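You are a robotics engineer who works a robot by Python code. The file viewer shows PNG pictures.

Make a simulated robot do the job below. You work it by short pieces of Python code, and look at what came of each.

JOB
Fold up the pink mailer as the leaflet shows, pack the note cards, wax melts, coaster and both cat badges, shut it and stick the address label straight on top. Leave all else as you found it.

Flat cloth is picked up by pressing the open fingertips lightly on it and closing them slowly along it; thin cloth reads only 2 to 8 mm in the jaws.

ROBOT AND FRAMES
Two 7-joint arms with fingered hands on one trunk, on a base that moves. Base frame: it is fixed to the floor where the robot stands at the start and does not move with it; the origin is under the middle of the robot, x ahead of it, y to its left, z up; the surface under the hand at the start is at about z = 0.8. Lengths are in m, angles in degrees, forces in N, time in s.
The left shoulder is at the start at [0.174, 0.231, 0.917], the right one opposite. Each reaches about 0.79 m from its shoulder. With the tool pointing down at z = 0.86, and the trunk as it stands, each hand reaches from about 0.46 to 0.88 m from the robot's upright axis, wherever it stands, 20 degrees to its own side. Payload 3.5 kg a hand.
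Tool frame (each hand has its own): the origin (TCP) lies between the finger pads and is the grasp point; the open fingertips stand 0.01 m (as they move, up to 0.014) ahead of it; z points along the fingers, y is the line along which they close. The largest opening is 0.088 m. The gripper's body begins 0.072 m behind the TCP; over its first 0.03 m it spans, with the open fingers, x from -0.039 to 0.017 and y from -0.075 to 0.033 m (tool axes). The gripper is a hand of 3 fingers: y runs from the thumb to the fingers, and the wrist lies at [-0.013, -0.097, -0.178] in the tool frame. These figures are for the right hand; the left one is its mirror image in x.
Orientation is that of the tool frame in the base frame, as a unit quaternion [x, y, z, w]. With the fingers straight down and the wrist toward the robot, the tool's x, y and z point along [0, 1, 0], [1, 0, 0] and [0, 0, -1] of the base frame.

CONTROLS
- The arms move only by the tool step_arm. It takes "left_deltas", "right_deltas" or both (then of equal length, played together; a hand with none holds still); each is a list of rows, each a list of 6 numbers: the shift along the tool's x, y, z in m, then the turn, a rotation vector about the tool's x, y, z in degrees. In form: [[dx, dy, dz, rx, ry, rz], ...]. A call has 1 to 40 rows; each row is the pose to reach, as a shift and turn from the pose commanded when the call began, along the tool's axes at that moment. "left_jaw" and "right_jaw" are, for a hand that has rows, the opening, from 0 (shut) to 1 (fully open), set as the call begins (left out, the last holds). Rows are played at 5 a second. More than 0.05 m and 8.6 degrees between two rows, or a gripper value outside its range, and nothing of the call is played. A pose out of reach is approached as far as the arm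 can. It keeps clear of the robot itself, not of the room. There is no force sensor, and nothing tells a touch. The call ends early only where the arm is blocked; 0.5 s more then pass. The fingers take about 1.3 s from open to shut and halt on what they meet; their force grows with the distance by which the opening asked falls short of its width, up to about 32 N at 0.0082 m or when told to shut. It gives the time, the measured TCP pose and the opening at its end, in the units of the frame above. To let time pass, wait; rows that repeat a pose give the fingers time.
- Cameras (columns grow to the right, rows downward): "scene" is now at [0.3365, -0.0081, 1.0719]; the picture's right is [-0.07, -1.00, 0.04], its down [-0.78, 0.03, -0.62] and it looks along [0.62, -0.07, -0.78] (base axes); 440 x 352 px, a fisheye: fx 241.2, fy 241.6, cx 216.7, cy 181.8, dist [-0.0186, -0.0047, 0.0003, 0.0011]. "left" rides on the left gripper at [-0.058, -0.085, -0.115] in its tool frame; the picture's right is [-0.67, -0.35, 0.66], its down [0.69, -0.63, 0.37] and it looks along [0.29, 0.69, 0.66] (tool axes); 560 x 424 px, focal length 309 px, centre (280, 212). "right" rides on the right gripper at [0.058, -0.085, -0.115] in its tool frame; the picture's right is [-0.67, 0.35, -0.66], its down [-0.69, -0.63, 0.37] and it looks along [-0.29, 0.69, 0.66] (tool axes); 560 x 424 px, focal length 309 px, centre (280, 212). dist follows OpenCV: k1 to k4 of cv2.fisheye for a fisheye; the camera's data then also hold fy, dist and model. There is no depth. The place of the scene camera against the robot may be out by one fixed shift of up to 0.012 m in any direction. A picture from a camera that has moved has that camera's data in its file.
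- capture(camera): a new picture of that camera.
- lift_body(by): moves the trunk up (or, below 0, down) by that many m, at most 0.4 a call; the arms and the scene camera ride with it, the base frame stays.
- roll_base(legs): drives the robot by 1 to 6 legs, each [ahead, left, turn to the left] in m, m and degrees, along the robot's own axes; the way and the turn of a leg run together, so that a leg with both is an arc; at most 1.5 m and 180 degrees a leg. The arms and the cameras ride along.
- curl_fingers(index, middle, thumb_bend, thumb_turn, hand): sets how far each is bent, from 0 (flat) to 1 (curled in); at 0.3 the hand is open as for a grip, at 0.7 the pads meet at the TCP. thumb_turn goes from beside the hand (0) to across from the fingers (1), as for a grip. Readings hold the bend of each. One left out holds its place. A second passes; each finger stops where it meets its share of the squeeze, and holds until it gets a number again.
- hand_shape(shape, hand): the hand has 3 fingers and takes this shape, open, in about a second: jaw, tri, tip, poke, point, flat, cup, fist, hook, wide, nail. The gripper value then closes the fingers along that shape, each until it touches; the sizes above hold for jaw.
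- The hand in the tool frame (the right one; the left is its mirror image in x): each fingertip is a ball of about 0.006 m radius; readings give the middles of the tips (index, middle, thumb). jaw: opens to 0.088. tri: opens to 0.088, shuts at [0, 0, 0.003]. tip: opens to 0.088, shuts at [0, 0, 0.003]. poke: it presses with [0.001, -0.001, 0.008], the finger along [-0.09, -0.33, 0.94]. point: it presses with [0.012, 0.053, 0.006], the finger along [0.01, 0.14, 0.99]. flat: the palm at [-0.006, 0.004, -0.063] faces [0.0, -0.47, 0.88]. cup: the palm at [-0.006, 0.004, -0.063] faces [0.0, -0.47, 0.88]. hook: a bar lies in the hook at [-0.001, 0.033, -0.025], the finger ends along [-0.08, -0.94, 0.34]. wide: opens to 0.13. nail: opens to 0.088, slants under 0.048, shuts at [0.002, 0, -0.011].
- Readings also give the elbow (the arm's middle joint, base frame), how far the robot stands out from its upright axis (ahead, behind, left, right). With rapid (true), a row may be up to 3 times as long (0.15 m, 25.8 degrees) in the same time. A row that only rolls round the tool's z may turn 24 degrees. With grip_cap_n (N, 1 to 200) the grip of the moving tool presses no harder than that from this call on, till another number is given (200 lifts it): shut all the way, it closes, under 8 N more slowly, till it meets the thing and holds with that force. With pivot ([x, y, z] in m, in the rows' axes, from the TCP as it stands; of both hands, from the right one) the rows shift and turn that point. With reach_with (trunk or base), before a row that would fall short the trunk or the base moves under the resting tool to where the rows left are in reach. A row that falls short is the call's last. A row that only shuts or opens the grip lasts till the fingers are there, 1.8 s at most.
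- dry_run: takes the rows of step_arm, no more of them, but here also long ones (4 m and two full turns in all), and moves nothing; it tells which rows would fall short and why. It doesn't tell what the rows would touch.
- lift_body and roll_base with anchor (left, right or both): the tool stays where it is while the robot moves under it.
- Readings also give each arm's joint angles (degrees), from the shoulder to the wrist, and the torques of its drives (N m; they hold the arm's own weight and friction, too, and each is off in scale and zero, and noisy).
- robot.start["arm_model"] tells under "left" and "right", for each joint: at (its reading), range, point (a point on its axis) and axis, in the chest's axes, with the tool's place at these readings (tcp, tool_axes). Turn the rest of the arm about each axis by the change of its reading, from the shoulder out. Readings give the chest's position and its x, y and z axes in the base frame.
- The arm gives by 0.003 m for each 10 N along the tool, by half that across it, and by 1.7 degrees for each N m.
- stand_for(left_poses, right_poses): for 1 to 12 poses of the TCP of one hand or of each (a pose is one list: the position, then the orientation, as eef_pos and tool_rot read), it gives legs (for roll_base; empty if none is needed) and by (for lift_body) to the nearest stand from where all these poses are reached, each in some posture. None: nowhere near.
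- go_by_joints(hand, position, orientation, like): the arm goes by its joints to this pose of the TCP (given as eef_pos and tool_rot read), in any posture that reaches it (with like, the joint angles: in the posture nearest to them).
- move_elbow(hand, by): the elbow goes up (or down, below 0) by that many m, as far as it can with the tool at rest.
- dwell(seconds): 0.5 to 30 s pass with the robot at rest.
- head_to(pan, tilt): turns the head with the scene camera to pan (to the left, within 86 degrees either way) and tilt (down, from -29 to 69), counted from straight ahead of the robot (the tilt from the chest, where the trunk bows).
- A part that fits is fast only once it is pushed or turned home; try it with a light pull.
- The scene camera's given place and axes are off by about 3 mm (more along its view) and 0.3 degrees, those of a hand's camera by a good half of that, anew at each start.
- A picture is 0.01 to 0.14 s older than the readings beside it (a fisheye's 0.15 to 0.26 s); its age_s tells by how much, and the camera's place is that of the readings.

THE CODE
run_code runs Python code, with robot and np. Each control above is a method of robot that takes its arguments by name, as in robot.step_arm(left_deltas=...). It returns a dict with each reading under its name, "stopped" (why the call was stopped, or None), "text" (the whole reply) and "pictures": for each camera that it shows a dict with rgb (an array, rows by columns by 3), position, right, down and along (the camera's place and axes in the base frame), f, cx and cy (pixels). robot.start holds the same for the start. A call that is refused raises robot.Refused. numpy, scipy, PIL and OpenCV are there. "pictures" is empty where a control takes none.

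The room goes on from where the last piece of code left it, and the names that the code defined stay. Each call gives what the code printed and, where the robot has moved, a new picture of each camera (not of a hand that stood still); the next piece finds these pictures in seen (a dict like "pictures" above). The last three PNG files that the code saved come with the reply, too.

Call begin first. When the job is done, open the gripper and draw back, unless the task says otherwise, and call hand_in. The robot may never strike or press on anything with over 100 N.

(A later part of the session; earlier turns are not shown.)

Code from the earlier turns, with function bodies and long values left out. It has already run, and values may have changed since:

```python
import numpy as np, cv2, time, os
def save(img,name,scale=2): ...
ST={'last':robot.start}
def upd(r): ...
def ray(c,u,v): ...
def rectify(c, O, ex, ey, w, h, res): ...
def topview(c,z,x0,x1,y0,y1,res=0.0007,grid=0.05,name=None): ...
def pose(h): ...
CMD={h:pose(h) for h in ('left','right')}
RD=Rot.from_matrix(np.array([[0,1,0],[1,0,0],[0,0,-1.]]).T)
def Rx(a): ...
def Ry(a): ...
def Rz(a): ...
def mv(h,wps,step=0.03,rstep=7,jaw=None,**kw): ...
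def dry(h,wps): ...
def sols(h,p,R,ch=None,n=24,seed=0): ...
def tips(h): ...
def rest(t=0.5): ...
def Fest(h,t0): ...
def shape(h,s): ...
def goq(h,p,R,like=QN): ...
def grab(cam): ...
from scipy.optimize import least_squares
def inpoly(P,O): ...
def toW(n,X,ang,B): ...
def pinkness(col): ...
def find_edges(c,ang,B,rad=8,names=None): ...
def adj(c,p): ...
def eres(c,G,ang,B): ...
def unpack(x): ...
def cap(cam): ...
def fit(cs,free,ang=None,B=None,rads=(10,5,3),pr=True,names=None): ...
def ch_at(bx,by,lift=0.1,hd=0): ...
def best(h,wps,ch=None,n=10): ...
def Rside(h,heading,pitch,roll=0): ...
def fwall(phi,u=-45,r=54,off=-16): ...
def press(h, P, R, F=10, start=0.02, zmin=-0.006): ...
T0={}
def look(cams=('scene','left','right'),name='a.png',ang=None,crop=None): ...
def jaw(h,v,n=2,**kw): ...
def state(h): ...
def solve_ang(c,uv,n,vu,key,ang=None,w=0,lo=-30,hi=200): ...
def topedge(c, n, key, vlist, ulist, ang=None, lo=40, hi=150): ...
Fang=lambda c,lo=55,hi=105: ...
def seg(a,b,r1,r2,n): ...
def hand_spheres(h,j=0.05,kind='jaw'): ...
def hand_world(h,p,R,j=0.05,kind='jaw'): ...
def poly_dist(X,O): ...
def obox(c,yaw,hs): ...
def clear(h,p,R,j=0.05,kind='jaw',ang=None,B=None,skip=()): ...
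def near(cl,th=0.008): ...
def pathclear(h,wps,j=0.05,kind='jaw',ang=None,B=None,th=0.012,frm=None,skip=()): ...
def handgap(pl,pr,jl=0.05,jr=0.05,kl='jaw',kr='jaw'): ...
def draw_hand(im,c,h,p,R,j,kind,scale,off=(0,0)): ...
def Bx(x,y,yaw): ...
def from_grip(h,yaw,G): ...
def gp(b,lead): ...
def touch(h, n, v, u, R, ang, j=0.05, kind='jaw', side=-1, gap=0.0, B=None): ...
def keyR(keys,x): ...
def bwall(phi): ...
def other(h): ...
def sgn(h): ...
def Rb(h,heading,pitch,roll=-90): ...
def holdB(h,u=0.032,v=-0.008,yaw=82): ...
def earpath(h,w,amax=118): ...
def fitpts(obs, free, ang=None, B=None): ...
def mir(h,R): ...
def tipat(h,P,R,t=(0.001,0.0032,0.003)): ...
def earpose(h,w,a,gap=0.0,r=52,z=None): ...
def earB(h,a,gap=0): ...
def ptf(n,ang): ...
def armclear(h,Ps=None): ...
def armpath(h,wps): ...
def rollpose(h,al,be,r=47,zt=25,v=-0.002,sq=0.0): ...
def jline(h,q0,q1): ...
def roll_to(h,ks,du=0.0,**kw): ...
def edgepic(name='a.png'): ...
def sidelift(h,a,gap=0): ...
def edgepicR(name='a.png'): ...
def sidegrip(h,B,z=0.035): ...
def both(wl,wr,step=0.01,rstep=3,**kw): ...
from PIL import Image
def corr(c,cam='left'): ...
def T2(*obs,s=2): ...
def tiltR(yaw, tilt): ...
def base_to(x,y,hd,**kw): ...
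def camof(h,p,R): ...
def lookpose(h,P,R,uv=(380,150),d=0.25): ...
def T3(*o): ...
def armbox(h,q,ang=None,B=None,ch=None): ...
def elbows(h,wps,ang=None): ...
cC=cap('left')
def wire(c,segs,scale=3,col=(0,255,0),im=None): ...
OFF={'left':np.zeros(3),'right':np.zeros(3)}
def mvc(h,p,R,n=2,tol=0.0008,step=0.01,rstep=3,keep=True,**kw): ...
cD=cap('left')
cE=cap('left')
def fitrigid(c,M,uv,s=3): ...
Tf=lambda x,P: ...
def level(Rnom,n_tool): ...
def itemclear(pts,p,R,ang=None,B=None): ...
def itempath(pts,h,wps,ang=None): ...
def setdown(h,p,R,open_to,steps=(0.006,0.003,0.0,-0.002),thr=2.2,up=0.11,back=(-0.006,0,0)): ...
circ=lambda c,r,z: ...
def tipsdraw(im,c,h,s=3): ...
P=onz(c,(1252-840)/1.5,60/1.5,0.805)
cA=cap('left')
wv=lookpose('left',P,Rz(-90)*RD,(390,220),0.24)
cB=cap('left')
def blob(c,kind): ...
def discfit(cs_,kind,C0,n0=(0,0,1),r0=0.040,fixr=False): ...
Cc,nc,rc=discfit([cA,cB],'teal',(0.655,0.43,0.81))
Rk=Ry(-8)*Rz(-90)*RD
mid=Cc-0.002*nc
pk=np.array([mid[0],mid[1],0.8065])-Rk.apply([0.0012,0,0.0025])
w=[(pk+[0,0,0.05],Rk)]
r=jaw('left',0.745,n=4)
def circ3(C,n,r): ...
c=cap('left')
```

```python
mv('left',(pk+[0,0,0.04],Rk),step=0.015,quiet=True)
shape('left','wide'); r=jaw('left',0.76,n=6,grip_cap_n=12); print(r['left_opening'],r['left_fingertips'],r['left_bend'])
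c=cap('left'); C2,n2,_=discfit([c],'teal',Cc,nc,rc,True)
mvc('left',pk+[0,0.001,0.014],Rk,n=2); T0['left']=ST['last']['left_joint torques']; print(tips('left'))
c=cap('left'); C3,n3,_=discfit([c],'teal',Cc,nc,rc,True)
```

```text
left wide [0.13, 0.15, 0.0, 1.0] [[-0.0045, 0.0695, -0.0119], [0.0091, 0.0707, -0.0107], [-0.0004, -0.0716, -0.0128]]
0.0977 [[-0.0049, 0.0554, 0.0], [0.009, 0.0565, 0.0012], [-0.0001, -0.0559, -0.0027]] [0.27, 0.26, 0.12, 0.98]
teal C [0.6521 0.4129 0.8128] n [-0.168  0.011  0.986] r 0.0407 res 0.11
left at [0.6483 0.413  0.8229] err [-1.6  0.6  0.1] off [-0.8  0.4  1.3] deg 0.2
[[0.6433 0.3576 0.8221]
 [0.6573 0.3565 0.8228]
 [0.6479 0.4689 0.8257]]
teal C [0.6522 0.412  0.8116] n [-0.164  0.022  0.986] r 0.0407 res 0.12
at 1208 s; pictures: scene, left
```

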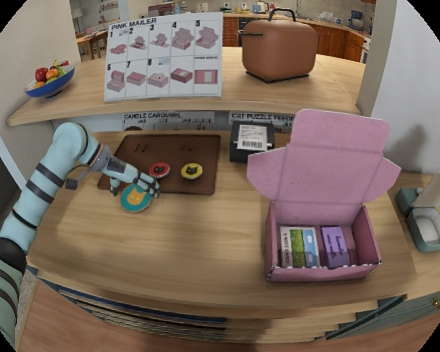

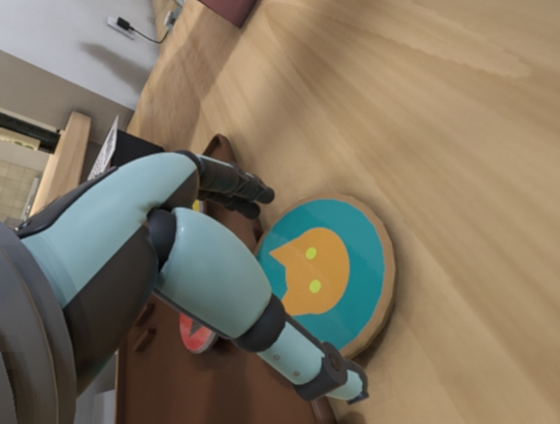

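```python
Rk=Rx(-1.5)*Ry(-8)*Rz(-90)*RD
pk=np.array([0.6522,0.4123,0.8065])-Rk.apply([0.0015,0,0.0025])
mvc('left',pk+[0,0,0.006],Rk,n=1,step=0.004); T0['left']=ST['last']['left_joint torques']
for dz in (0.002,0.0,-0.0015,-0.003):
    mv('left',(pk+OFF['left']+[0,0,dz],Rk),step=0.003,quiet=True); r=rest(); f=Fest('left',T0['left']); print(dz,'F',f,np.round(tips('left'),4).tolist())
    if f[2]>1.5: break
r=jaw('left',0.55,n=9,grip_cap_n=5); print(r['left_opening'],r['left_fingertips'],r['left_bend'],np.round(tips('left'),4).tolist(),Fest('left',T0['left']))
def inhand(h='left',kind='teal',r_=None):
    c=cap(h); p,R=pose(h); C,n,_=discfit([c],kind,p+R.apply([0.001,0,-0.001]),-R.apply([0,0,1]),r_ or rc,True)
    Ct=R.inv().apply(C-p); nt=R.inv().apply(n); print('   in tool',np.round(Ct*1000,1),np.round(nt,3),'t',ST['last']['time_s'],'open',ST['last'][h+'_opening']); return c
cA=inhand(); save(cA['rgb'],'a.png',3)
```

```text
left at [0.651  0.4141 0.8162] err [0.6 1.7 1.4] off [ 0.1 -0.1  1.9] deg 0.3
0.002 F [-0.3 -0.4 -0.6] [[0.6473, 0.3562, 0.811], [0.6612, 0.3551, 0.8117], [0.6518, 0.4675, 0.8116]]
0.0 F [ 0.4 -0.8 -0.7] [[0.647, 0.3582, 0.8105], [0.661, 0.3571, 0.8112], [0.6516, 0.4696, 0.8109]]
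-0.0015 F [-0.7 -0.1 -0.2] [[0.6452, 0.3591, 0.8093], [0.6592, 0.358, 0.81], [0.6498, 0.4705, 0.8097]]
-0.003 F [ 0.5 -1.2 -0.7] [[0.646, 0.358, 0.8067], [0.6599, 0.3569, 0.8074], [0.6505, 0.4693, 0.8073]]
0.0871 [[-0.0048, 0.0492, 0.0023], [0.0095, 0.0466, 0.0032], [0.0015, -0.0514, 0.0014]] [0.3, 0.33, 0.33, 0.97] [[0.6458, 0.3627, 0.8064], [0.6601, 0.3653, 0.8073], [0.6521, 0.4633, 0.8059]] [-0.7  0.2  2.7]
teal C [0.6531 0.4115 0.8119] n [-0.161  0.023  0.987] r 0.0407 res 0.10
   in tool [ 3.3  0.5 -3.2] [-0.026 -0.001 -1.   ] t 1218.2 open 0.0871
at 1218 s; pictures: scene, left, a.png
```

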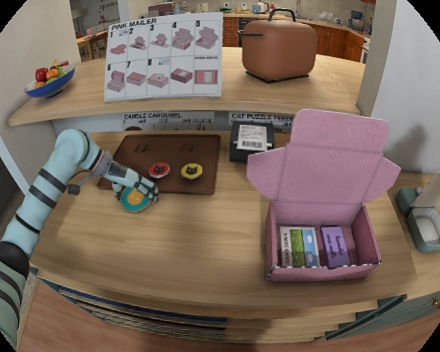

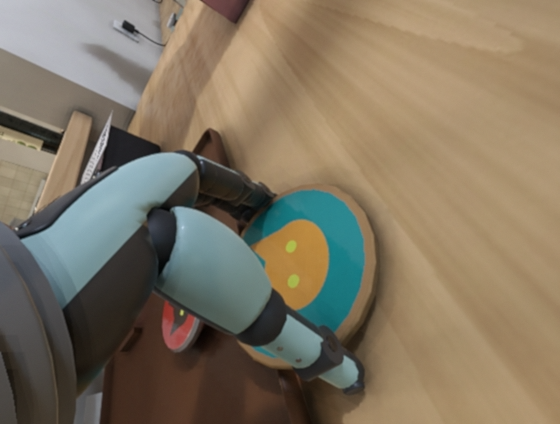

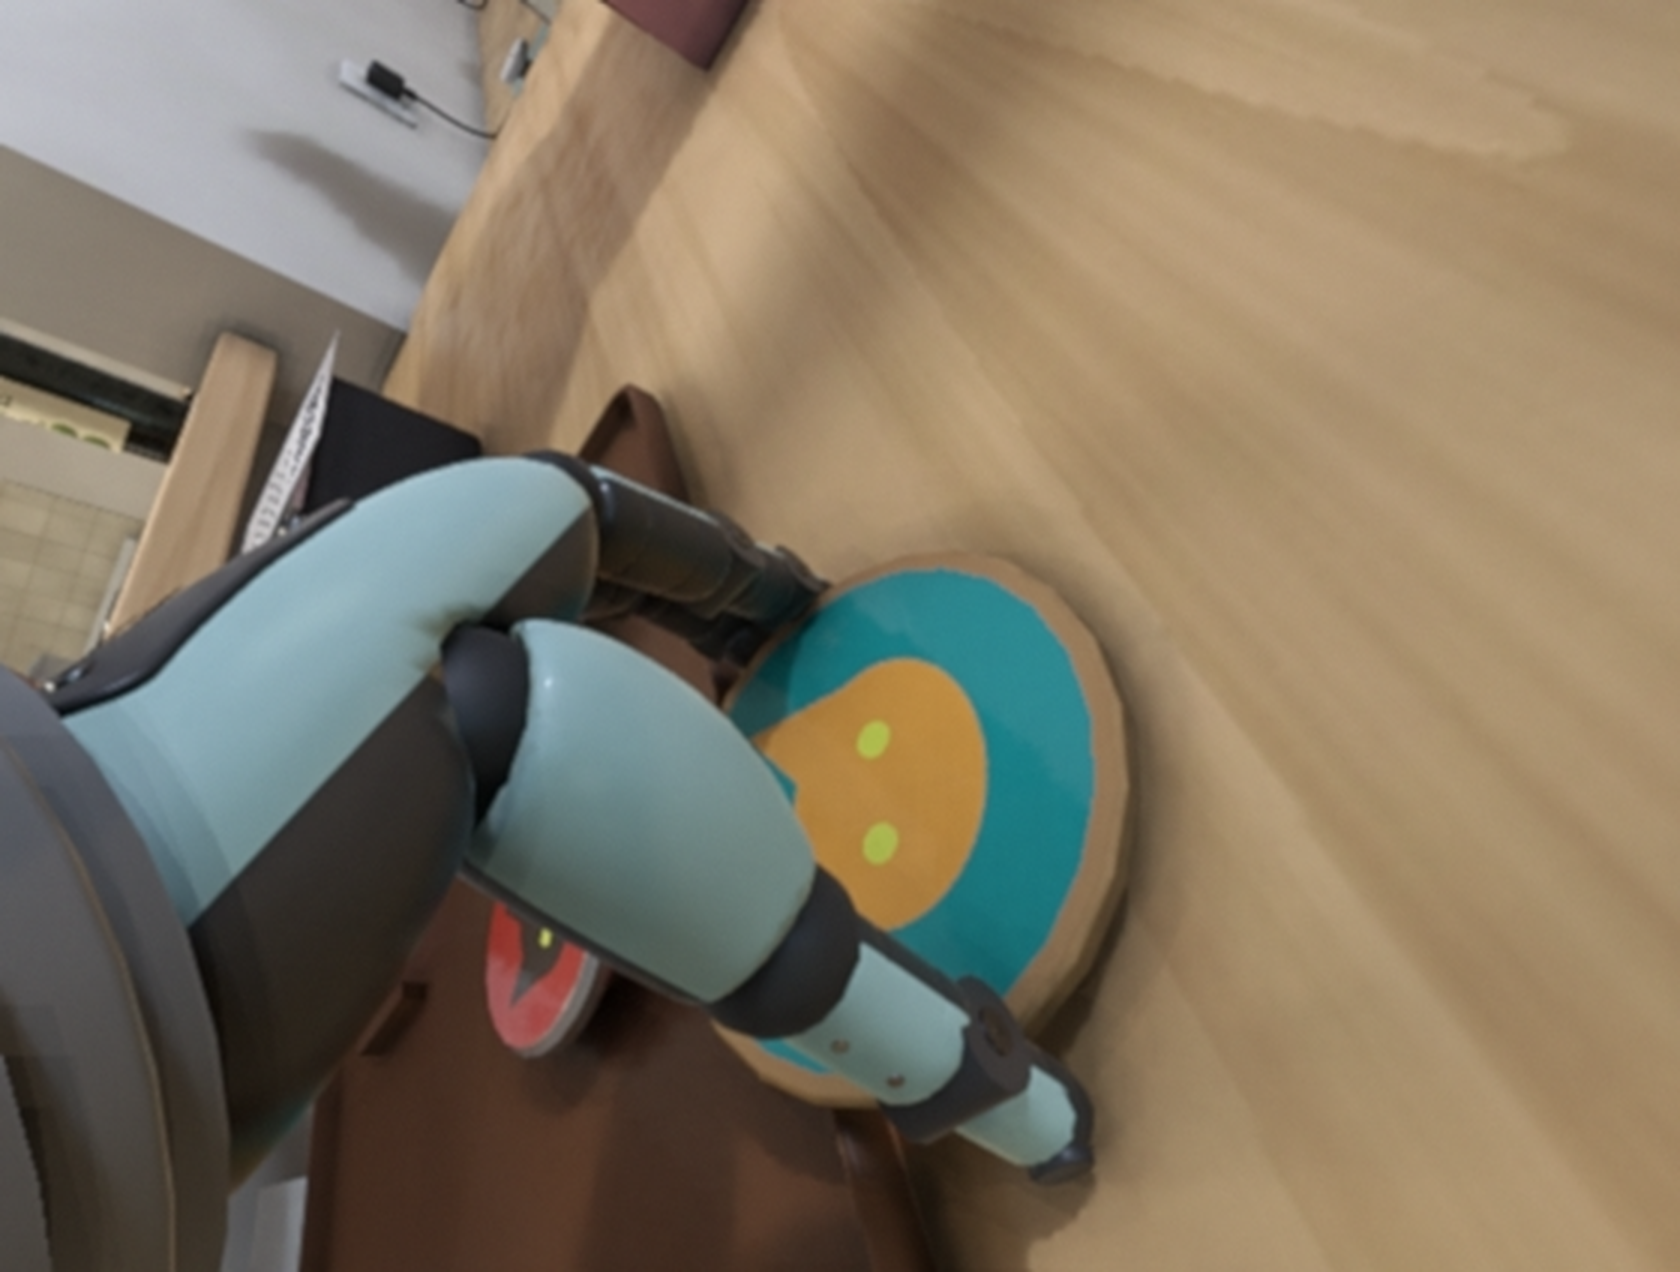

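```python
mv('left',(CMD['left'][0]+[0,0,0.0015],Rk),quiet=True)
r=jaw('left',0.45,n=6,grip_cap_n=6); print(r['left_opening'],r['left_fingertips'],r['left_bend'],Fest('left',T0['left'])); inhand()
mv('left',(CMD['left'][0]+[-0.002,0,0.012],Rk),step=0.003,quiet=True); r=rest(); print(r['left_fingertips']); inhand()
for i in range(2):
    r=rest(3); print(r['left_fingertips']); cA=inhand()
save(cA['rgb'],'a.png',3)
```

```text
0.0866 [[-0.0048, 0.0492, 0.0023], [0.0095, 0.0466, 0.0032], [-0.0002, -0.0518, 0.0016]] [0.3, 0.33, 0.3, 0.97] [-1.8 -0.2  1.5]
teal C [0.6536 0.4135 0.8119] n [-0.163  0.018  0.986] r 0.0407 res 0.10
   in tool [ 3.2 -0.2 -3. ] [-0.029  0.01  -1.   ] t 1220.5 open 0.0866
[[-0.0042, 0.0427, 0.005], [0.0091, 0.0423, 0.003], [-0.0001, -0.0423, 0.0041]]
teal C [0.6536 0.4205 0.8172] n [-0.222  0.153  0.963] r 0.0407 res 0.10
   in tool [ 4.6 -8.1  4.3] [-0.087 -0.132 -0.987] t 1222.5 open 0.0797
[[-0.0043, 0.0401, 0.0049], [0.0091, 0.0423, 0.003], [-0.0001, -0.0423, 0.0041]]
teal C [0.6538 0.422  0.8169] n [-0.22   0.145  0.965] r 0.0407 res 0.09
   in tool [  4.8 -10.    4.9] [-0.085 -0.124 -0.989] t 1225.5 open 0.0796
[[-0.0043, 0.0401, 0.0049], [0.0091, 0.0423, 0.003], [-0.0001, -0.0423, 0.0041]]
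teal C [0.6538 0.422  0.8171] n [-0.221  0.148  0.964] r 0.0407 res 0.09
   in tool [ 4.8 -9.7  4.7] [-0.086 -0.127 -0.988] t 1228.5 open 0.0796
at 1228 s; pictures: scene, left, a.png
```

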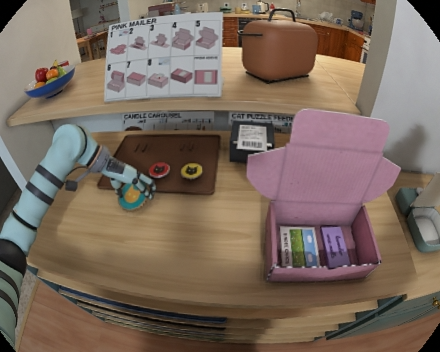

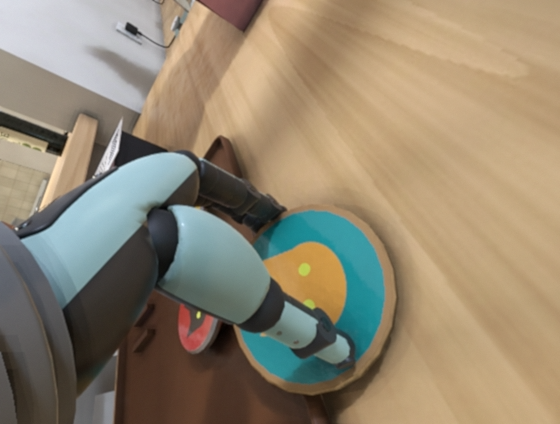

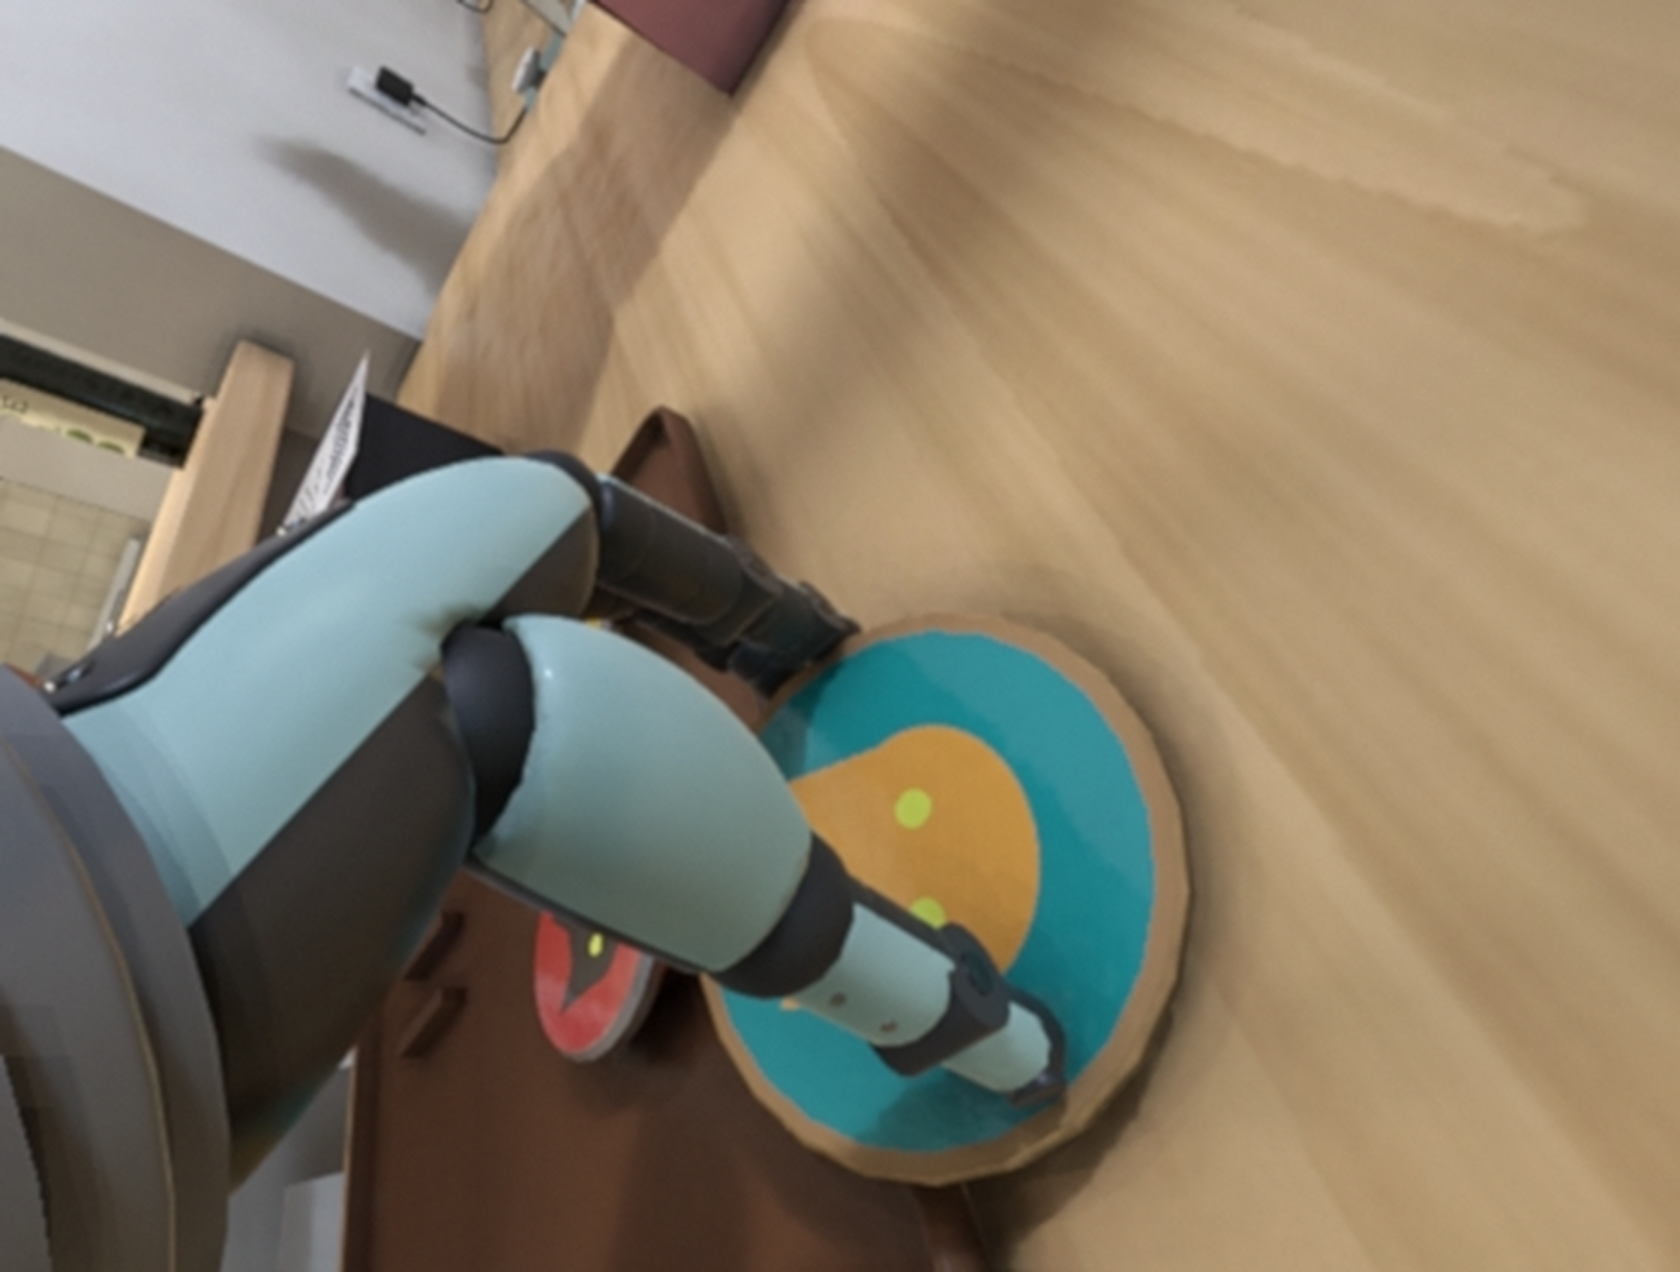

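```python
mv('left',(CMD['left'][0]+[0,0,-0.004],Rk),step=0.002,quiet=True)
r=jaw('left',0.85,n=7); print(r['left_opening'],r['left_fingertips'])
mv('left',(CMD['left'][0]+[0,0,0.07],Rk),step=0.01,quiet=True); rest(); c=cap('left'); Cc,nc,_=discfit([c],'teal',Cc,nc,rc,True)
shape('left','jaw')
cS=cap('scene'); print(cS['position'],cS['along'])
sp=np.array(cS['position'])
for tgt in [sp+[0.25,0.10,-0.13],sp+[0.28,0.10,-0.15]]:
    d=tgt-sp; d/=np.linalg.norm(d); pitch=np.degrees(np.arcsin(-d[2])); az=np.degrees(np.arctan2(d[1],d[0]))
    Rv=Rz(az)*Ry(pitch*0.0)*Rz(-90)*RD
    print(tgt,az,pitch); elbows('left',[(tgt,Rv)]); pathclear('left',[(tgt,Rv)],j=1,th=0.04)
```

```text
0.1043 [[-0.005, 0.0603, -0.0027], [0.0098, 0.0606, -0.003], [-0.0004, -0.0623, -0.0054]]
teal C [0.6566 0.421  0.8115] n [-0.176  0.015  0.984] r 0.0407 res 0.11
left jaw [0.3, 0.3, 0.36, 0.97] [[-0.0047, 0.0492, 0.0021], [0.009, 0.0502, 0.0033], [0.0002, -0.0501, 0.0015]]
[0.272  0.1967 1.2416] [ 0.706   0.028  -0.7077]
[0.522  0.2967 1.1116] 21.80140948635181 25.771616453099323
left elbow zmin 0.957 end [0.41 0.61 1.12] margin 23 err 0.000 [  98.   66.  -35.  106.  141. -106.   39.] ('table', 112) ('wL', 304)
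left n=29 
[0.552  0.2967 1.0916] 19.653824058053306 26.7711543702183
left elbow zmin 0.957 end [0.42 0.59 1.1 ] margin 26 err 0.000 [  94.   62.  -33.  101.  138. -107.   33.] ('table', 112) ('wL', 300)
left n=26
at 1236 s; pictures: scene, left
```

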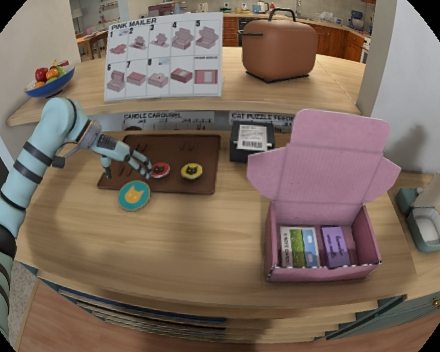

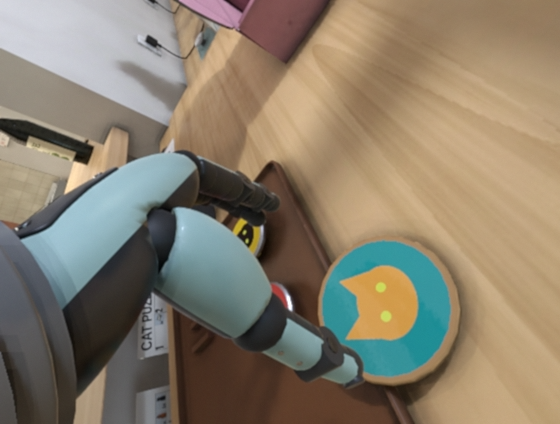

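```python
tgt=sp+[0.19,0.02,-0.13]; d=tgt+[0,0,0.02]-sp; d/=np.linalg.norm(d); pitch=np.degrees(np.arcsin(-d[2])); az=np.degrees(np.arctan2(d[1],d[0]))
Rv=Rz(az)*Ry(pitch*0.8)*Rz(-90)*RD
w=[(np.array([0.56,0.33,1.05]),Rz(-75)*RD),(tgt,Rv)]
elbows('left',w); pathclear('left',w,j=1,th=0.05); print(dry('left',w))
r=mv('left',w,step=0.03,rstep=6)
def sideview(c,h,res=0.0003,x=0.0):
    p,R=pose(h); M=R.as_matrix(); O=p+M@np.array([x,-0.085,-0.10])
    img=rectify(c,O,M[:,1],M[:,2],0.17,0.125,res).copy()
    for y in np.arange(-0.08,0.085,0.01):
        q=int((y+0.085)/res); img[:,q]=(img[:,q]*0.75+np.array([255,255,0])*0.25) if abs(y)>1e-6 else [255,0,0]
    for z in np.arange(-0.09,0.025,0.01):
        q=int((z+0.10)/res); img[q]=(img[q]*0.75+np.array([255,255,0])*0.25) if abs(z)>1e-6 else [255,0,0]
    for t in ST['last'][h+'_fingertips']: cv2.circle(img,(int((t[1]+0.085)/res),int((t[2]+0.10)/res)),int(0.006/res),(0,255,0),1)
    return img
ims=[]
if not r['bad']:
    for v in (1.0,0.63,0.3):
        jaw('left',v,n=5,grip_cap_n=12); rest(); ims.append(sideview(cap('scene'),'left'))
    shape('left','nail')
    for v in (0.63,0.5,0.3):
        r=jaw('left',v,n=5); rest(); print(v,r['left_opening'],r['left_fingertips']); ims.append(sideview(cap('scene'),'left'))
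    Image.fromarray(np.vstack([np.hstack(ims[:3]),np.hstack(ims[3:])])).save('a.png')
```

```text
left elbow zmin 0.957 end [0.46 0.52 1.07] margin 7 err 0.000 [  95.   44.  -27.   96.  157. -117.   50.] ('table', 112) ('T', 266)
left n=38 
every row is in reach
left fingertips at the last pose, as now bent (base frame): [[0.462, 0.169, 1.111], [0.474, 0.169, 1.104], [0.457, 0.268, 1.11]]
left at [0.4658 0.2179 1.1112] err mm [ 3.8  1.2 -0.4] deg 0.3 open 0.0805
left nail [0.33, 0.93, 0.36, 0.98] [[0.0002, 0.0461, 0.0029], [0.008, -0.0029, -0.039], [0.0004, -0.0503, 0.0009]]
0.63 0.0556 [[-0.0003, 0.0319, -0.0056], [0.0082, -0.0028, -0.04], [-0.0002, -0.0339, -0.0069]]
0.5 0.0442 [[0.0002, 0.0283, -0.0108], [0.0082, -0.0028, -0.04], [0.0001, -0.0284, -0.0117]]
0.3 0.0274 [[-0.0011, 0.0204, -0.0105], [0.0072, -0.0028, -0.0384], [-0.0015, -0.0204, -0.0113]]
at 1260 s; pictures: scene, left, a.png
```

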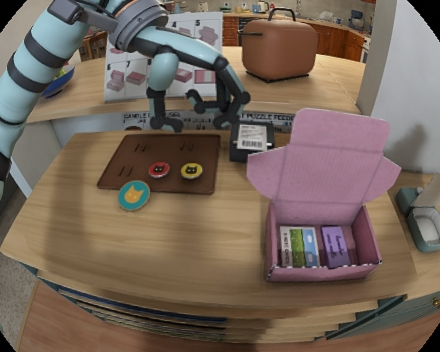

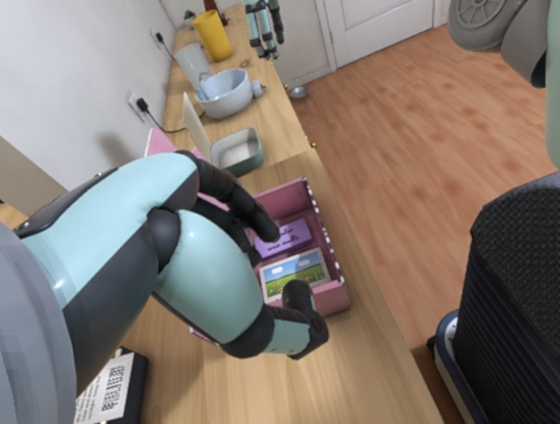

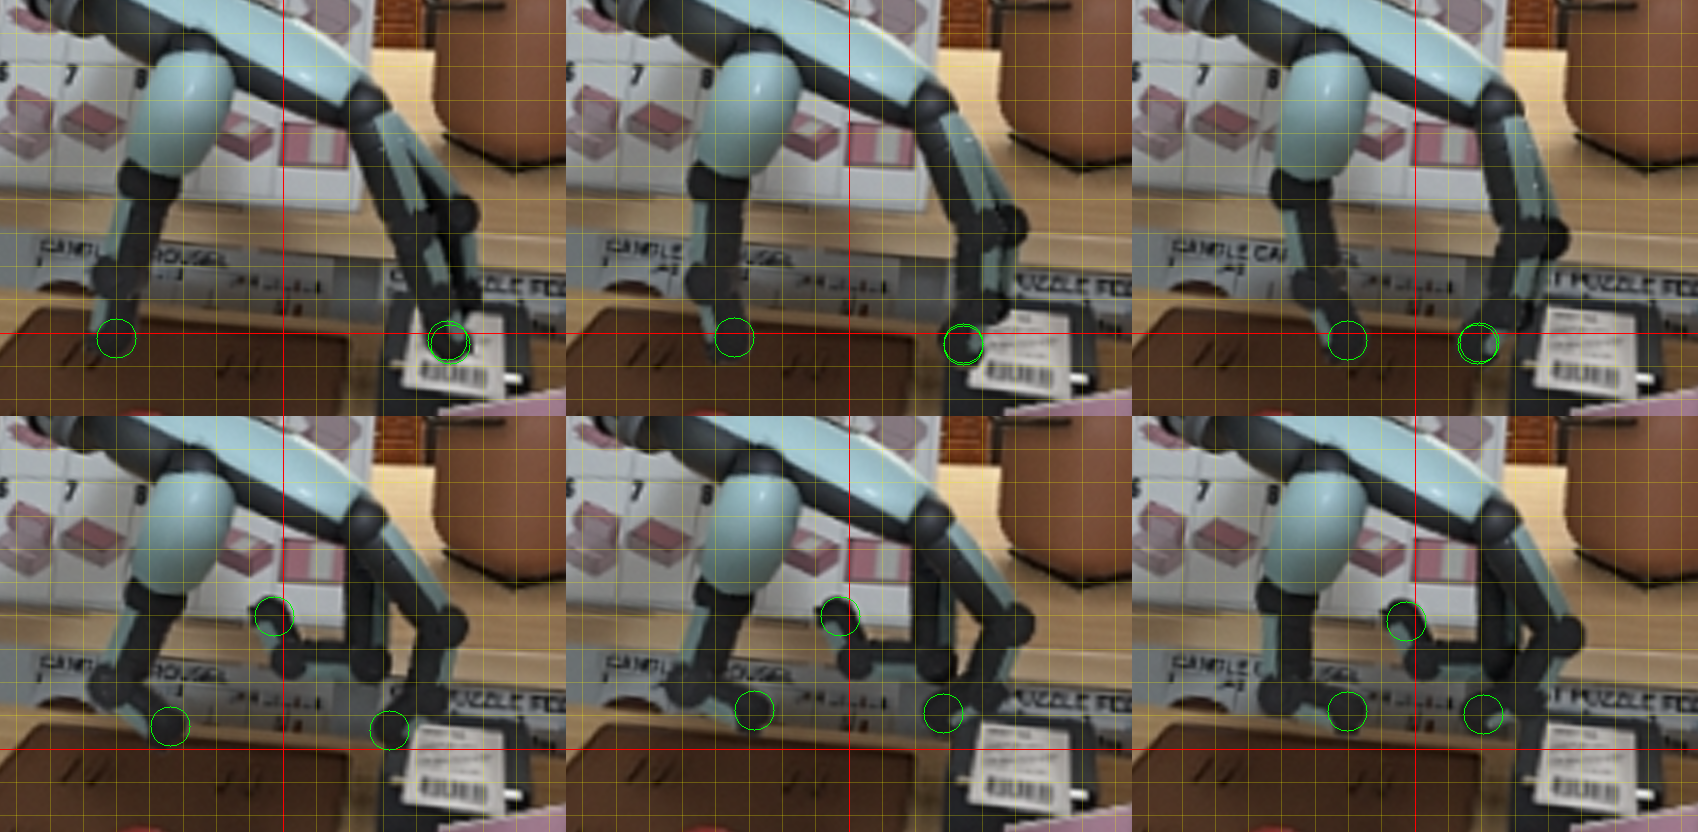

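```python
Rk=Rx(-0.8)*Ry(-6)*Rz(-90)*RD
pk=np.array([Cc[0]+0.0005,Cc[1],0.8083])-Rk.apply([0.0015,0,0.0022])
w=[(np.array([0.56,0.33,1.03]),Rz(-75)*RD),(pk+[0,0,0.06],Rk)]
elbows('left',w+[(pk,Rk)]); mv('left',w,step=0.03,rstep=6)
shape('left','wide'); r=jaw('left',0.77,n=6,grip_cap_n=12); print(r['left_opening'],r['left_fingertips'],r['left_bend'])
OFF['left']=np.zeros(3); mvc('left',pk+[0,0,0.016],Rk,n=1); inhand()
mvc('left',pk+[0,0,0.004],Rk,n=1,step=0.004); T0['left']=ST['last']['left_joint torques']; inhand()
mvc('left',pk,Rk,n=2,step=0.004,tol=0.0012); print(np.round(tips('left'),4).tolist(),Fest('left',T0['left'])); cA=inhand()
```

```text
left elbow zmin 0.916 end [0.38 0.6  0.92] margin 7 err 0.000 [  56.   48.  -16.   77.  120. -106.  -33.] ('table', 71) ('T', 266)
left at [0.6538 0.4215 0.8673] err mm [-1.6  0.4 -3. ] deg 0.4 open 0.0274
left wide [0.13, 0.15, 0.0, 1.0] [[-0.0051, 0.07, -0.0119], [0.009, 0.0712, -0.0104], [0.0008, -0.0711, -0.0126]]
0.0979 [[-0.006, 0.0557, -0.0006], [0.0089, 0.0562, 0.0001], [0.0004, -0.0559, -0.0014]] [0.26, 0.26, 0.12, 0.97]
left at [0.6566 0.4199 0.8257] err [ 1.2 -1.2 -0.6] off [-0.2 -1.1  2.4] deg 0.4
teal C [0.6561 0.4198 0.8121] n [-0.177  0.017  0.984] r 0.0407 res 0.10
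   in tool [-1.9 -0.1 13.5] [-0.072  0.001 -0.997] t 1271.1 open 0.0979
left at [0.6556 0.4212 0.8144] err [0.2 0.1 0.1] off [-0.2 -1.1  2.4] deg 0.4
teal C [0.6578 0.4193 0.8112] n [-0.173  0.027  0.985] r 0.0407 res 0.14
   in tool [1.9 1.8 3.5] [-0.068 -0.008 -0.998] t 1272.5 open 0.0979
left at [0.6545 0.4213 0.8096] err [-0.9  0.2 -0.7] off [-0.2 -1.1  2.4] deg 0.4
[[0.6482, 0.3656, 0.8106], [0.6631, 0.3651, 0.8114], [0.655, 0.4772, 0.81]] [ 1.3 -1.2 -1.6]
teal C [0.6574 0.4203 0.8116] n [-0.169  0.026  0.985] r 0.0407 res 0.13
   in tool [ 3.1  1.  -1.7] [-0.064 -0.008 -0.998] t 1273.7 open 0.0979
at 1274 s; pictures: scene, left
```

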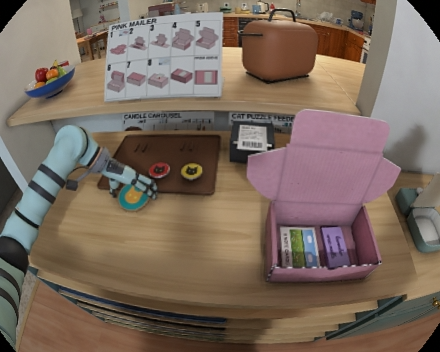

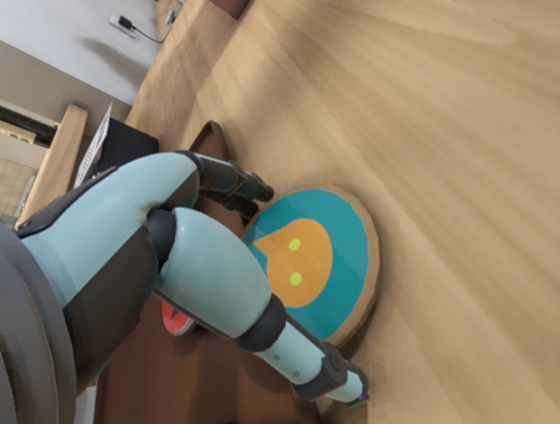

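```python
mv('left',(CMD['left'][0]+[0.001,0,0],Rk),quiet=True)
r=jaw('left',0.45,n=10,grip_cap_n=6); print(r['left_opening'],r['left_fingertips'],r['left_bend'],Fest('left',T0['left'])); cA=inhand()
for i in range(3):
    mv('left',(CMD['left'][0]+[-0.0003,0,0.002+0.0015*i],Rk),step=0.001,quiet=True); r=rest(); print(r['left_fingertips']); cB=inhand()
save(np.hstack([cA['rgb'],cB['rgb']]),'a.png',1.7)
```

```text
0.0816 [[-0.0053, 0.0494, 0.0009], [0.0093, 0.0469, 0.0038], [-0.0006, -0.0497, 0.0017]] [0.32, 0.33, 0.37, 0.97] [ 1.2 -0.4 -0.6]
teal C [0.6559 0.4212 0.8119] n [-0.176  0.034  0.984] r 0.0407 res 0.13
   in tool [-1.3  0.7 -1.1] [-0.071 -0.016 -0.997] t 1277.0 open 0.0816
[[-0.0053, 0.0494, 0.0009], [0.0093, 0.0469, 0.0038], [-0.0006, -0.0497, 0.0017]]
teal C [0.6566 0.4211 0.8129] n [-0.201  0.043  0.979] r 0.0407 res 0.13
   in tool [-0.   2.4 -1. ] [-0.096 -0.025 -0.995] t 1278.4 open 0.0816
[[-0.0064, 0.0511, 0.0004], [0.0092, 0.0463, 0.0036], [-0.0001, -0.0484, 0.0009]]
teal C [0.6549 0.4213 0.817 ] n [-0.184  0.045  0.982] r 0.0407 res 0.11
   in tool [-0.8  0.8 -1.4] [-0.08  -0.027 -0.996] t 1279.9 open 0.0814
[[-0.005, 0.0503, 0.0022], [0.0101, 0.0464, 0.003], [0.0001, -0.0494, 0.0008]]
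teal C [0.6552 0.42   0.8207] n [-0.222  0.044  0.974] r 0.0407 res 0.15
   in tool [ 0.   1.7 -0.9] [-0.118 -0.026 -0.993] t 1282.1 open 0.09
at 1282 s; pictures: scene, left, a.png
```

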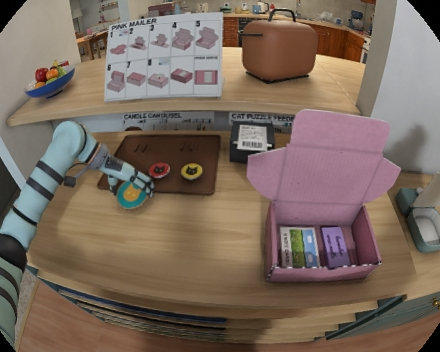

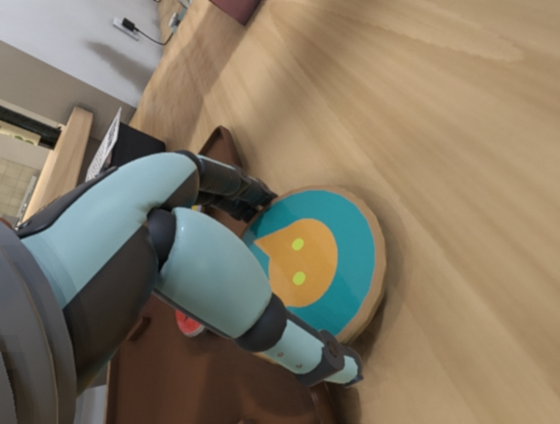

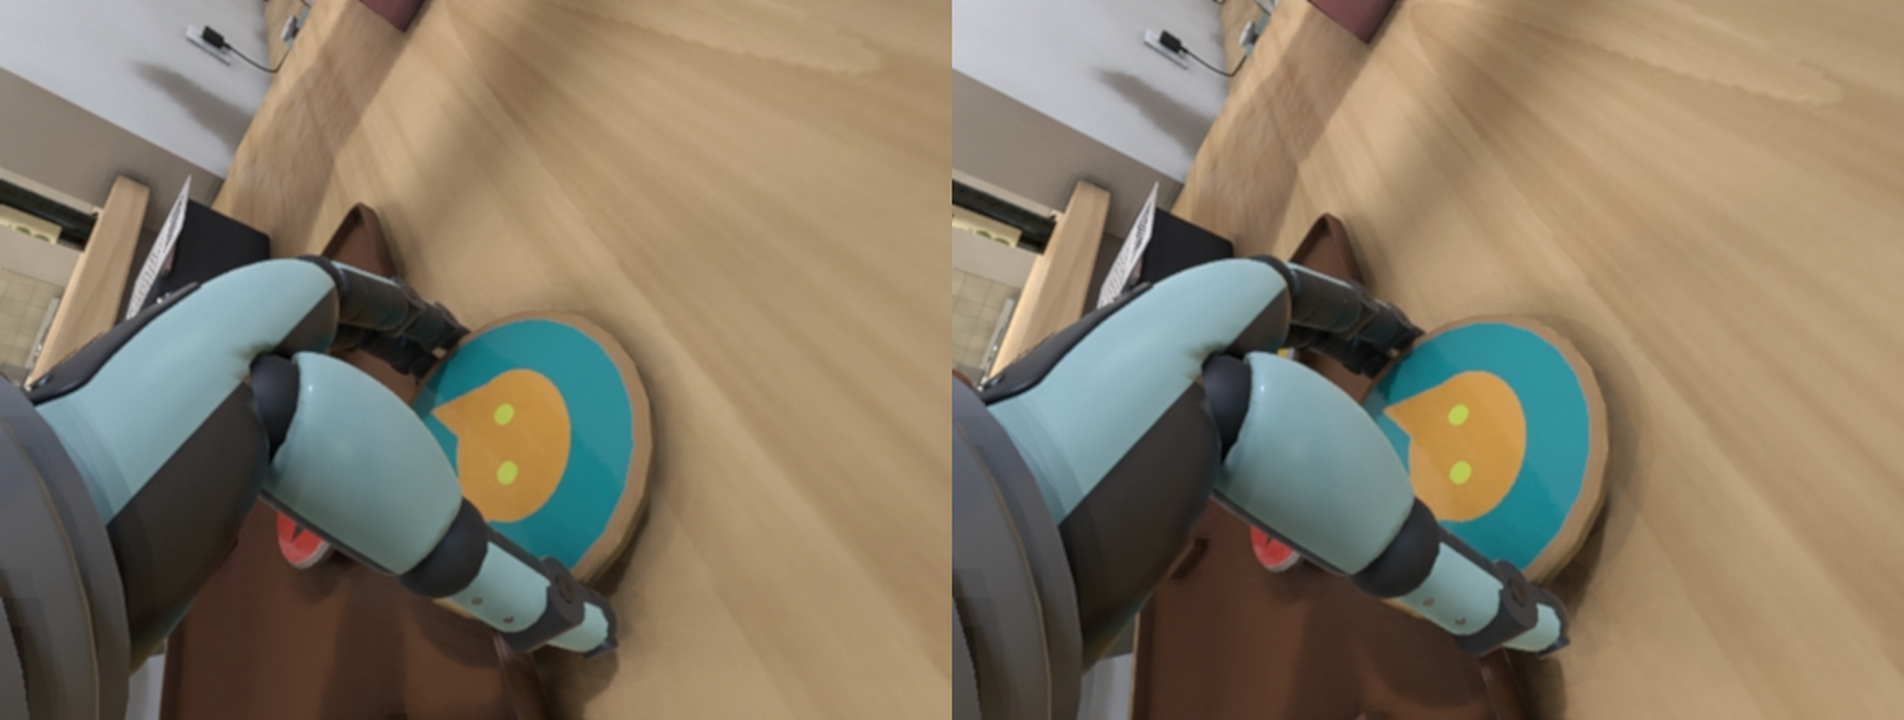

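```python
for i in range(4):
    r=rest(2.5); print(r['left_fingertips'],r['left_bend']); cB=inhand()
save(cB['rgb'],'a.png',2)
```

```text
[[-0.0051, 0.0502, 0.0015], [0.0092, 0.046, 0.0021], [0.0005, -0.0492, 0.0016]] [0.32, 0.33, 0.38, 0.97]
teal C [0.655  0.4199 0.821 ] n [-0.243  0.049  0.969] r 0.0407 res 0.15
   in tool [-0.1  1.7 -1.2] [-0.14 -0.03 -0.99] t 1284.6 open 0.0906
[[-0.0051, 0.0502, 0.0015], [0.0086, 0.0459, 0.0031], [0.0004, -0.0502, 0.0009]] [0.32, 0.33, 0.38, 0.97]
teal C [0.6546 0.4201 0.8214] n [-0.266  0.047  0.963] r 0.0407 res 0.12
   in tool [-0.5  1.6 -1.6] [-0.162 -0.028 -0.986] t 1287.1 open 0.0907
[[-0.0051, 0.0502, 0.0015], [0.0086, 0.0459, 0.0031], [-0.0005, -0.0485, 0.0005]] [0.32, 0.33, 0.38, 0.97]
teal C [0.6545 0.4204 0.8215] n [-0.28   0.045  0.959] r 0.0407 res 0.12
   in tool [-0.6  1.2 -1.8] [-0.177 -0.027 -0.984] t 1289.6 open 0.0907
[[-0.0066, 0.0485, 0.0025], [0.0081, 0.0441, 0.0022], [-0.0007, -0.0517, 0.0008]] [0.32, 0.36, 0.34, 0.97]
teal C [0.6571 0.4174 0.8111] n [-0.3    0.141  0.944] r 0.0407 res 0.21
   in tool [0.9 4.  9. ] [-0.201 -0.123 -0.972] t 1292.1 open 0.0776
at 1292 s; pictures: scene, left, a.png
```

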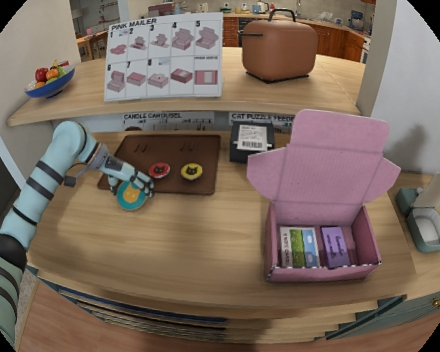

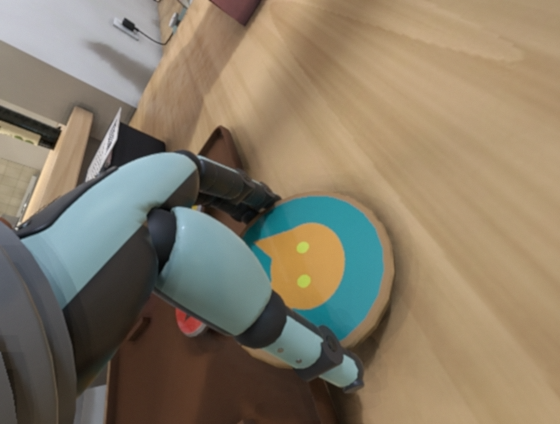

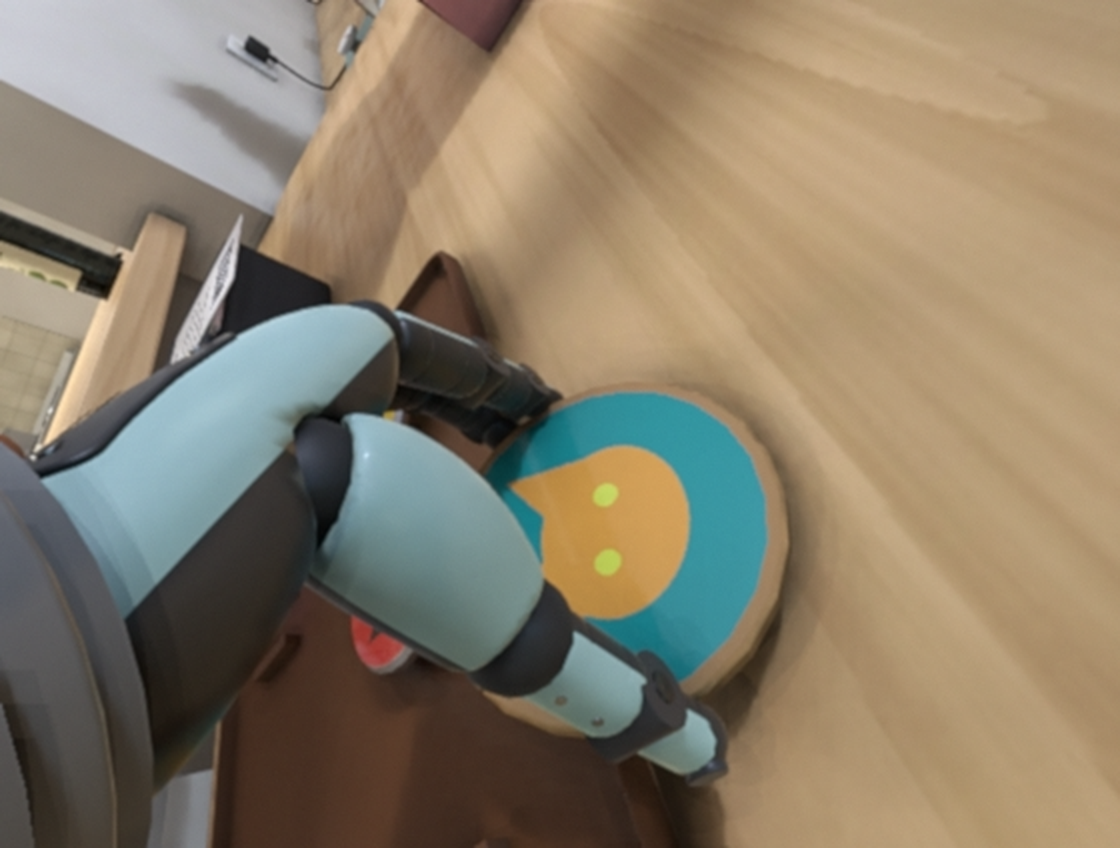

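```python
r=jaw('left',0.85,n=7)
mv('left',(CMD['left'][0]+[0,0,0.05],Rk),step=0.01,quiet=True); shape('left','wide'); r=jaw('left',0.77,n=6,grip_cap_n=12); print(r['left_fingertips'])
c=cap('left'); Cc,nc,_=discfit([c],'teal',Cc,nc,rc,True)
upd(robot.head_to(pan=25,tilt=45)); rest(); cS=cap('scene'); topview(cS,0.80,0.30,0.75,0.15,0.65,res=0.0005,grid=0.02,name='a.png')
def edge_x(y): return 0.3695+(y+0.261)*(0.444-0.3695)/(0.830+0.261)
print(edge_x(0.40))
for bx,by,lift in [(-0.2,0.2,0.1),(-0.2,0.2,0.0),(-0.13,0.15,0.1),(-0.28,0.2,0.05)]:
    for hd in (-4,-30):
        Rp=Rz(hd)*Ry(-72)*RD; pp_=np.array([edge_x(0.42)-0.015,0.42,0.802])
        s=[o for o in sols('left',pp_,Rp,ch_at(bx,by,lift,-4),n=12) if o[0][5]<0]; print(bx,by,lift,hd,[(np.round(q).astype(int).tolist(),round(m),np.round(e,2).tolist()) for q,m,e in s[:2]])
```

```text
left wide [0.13, 0.15, 0.0, 1.0] [[-0.0051, 0.0698, -0.0116], [0.0095, 0.0711, -0.0106], [-0.0002, -0.0714, -0.0128]]
[[-0.0049, 0.0548, -0.001], [0.0088, 0.0561, 0.0007], [-0.0001, -0.0557, -0.0025]]
teal C [0.6547 0.4248 0.8121] n [-0.172  0.012  0.985] r 0.0407 res 0.11
0.4146370302474794
-0.2 0.2 0.1 -4 [([13, 30, -13, 109, -86, -31, 123], 35, [-0.06, 0.57, 0.76]), ([94, 57, -136, 110, 11, -139, -159], 11, [0.2, 0.58, 1.02])]
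-0.2 0.2 0.1 -30 [([20, 2, 27, 100, 118, -53, -76], 25, [-0.04, 0.45, 0.73]), ([89, 68, -131, 100, -40, -106, -161], 11, [0.16, 0.63, 1.02])]
-0.2 0.2 0.0 -4 [([20, 34, -1, 136, -30, -37, 73], 8, [-0.01, 0.59, 0.64]), ([22, 13, 9, 137, -1, -26, 26], 7, [-0.03, 0.49, 0.6])]
-0.2 0.2 0.0 -30 [([18, 41, 12, 126, 91, -8, -40], 18, [-0.02, 0.63, 0.67]), ([25, 17, 25, 127, 92, -39, -37], 17, [-0.01, 0.52, 0.61])]
-0.13 0.15 0.1 -4 [([-2, 40, -11, 118, -88, -37, 136], 26, [-0.05, 0.57, 0.8]), ([1, -4, 18, 119, 119, -21, -102], 19, [-0.07, 0.38, 0.73])]
-0.13 0.15 0.1 -30 [([11, 1, 35, 108, 124, -64, -69], 24, [-0.02, 0.4, 0.72]), ([0, 50, -6, 107, -142, -34, -154], 18, [-0.03, 0.61, 0.83])]
-0.28 0.2 0.05 -4 [([28, 20, 2, 108, -52, -14, 74], 36, [-0.06, 0.51, 0.68]), ([30, 40, -15, 108, -58, -36, 108], 36, [-0.04, 0.6, 0.73])]
-0.28 0.2 0.05 -30 [([36, 10, 27, 98, 107, -47, -64], 33, [-0.03, 0.47, 0.68]), ([30, 49, -10, 98, -146, -17, -156], 16, [-0.03, 0.63, 0.76])]
at 1303 s; pictures: scene, left, a.png
```

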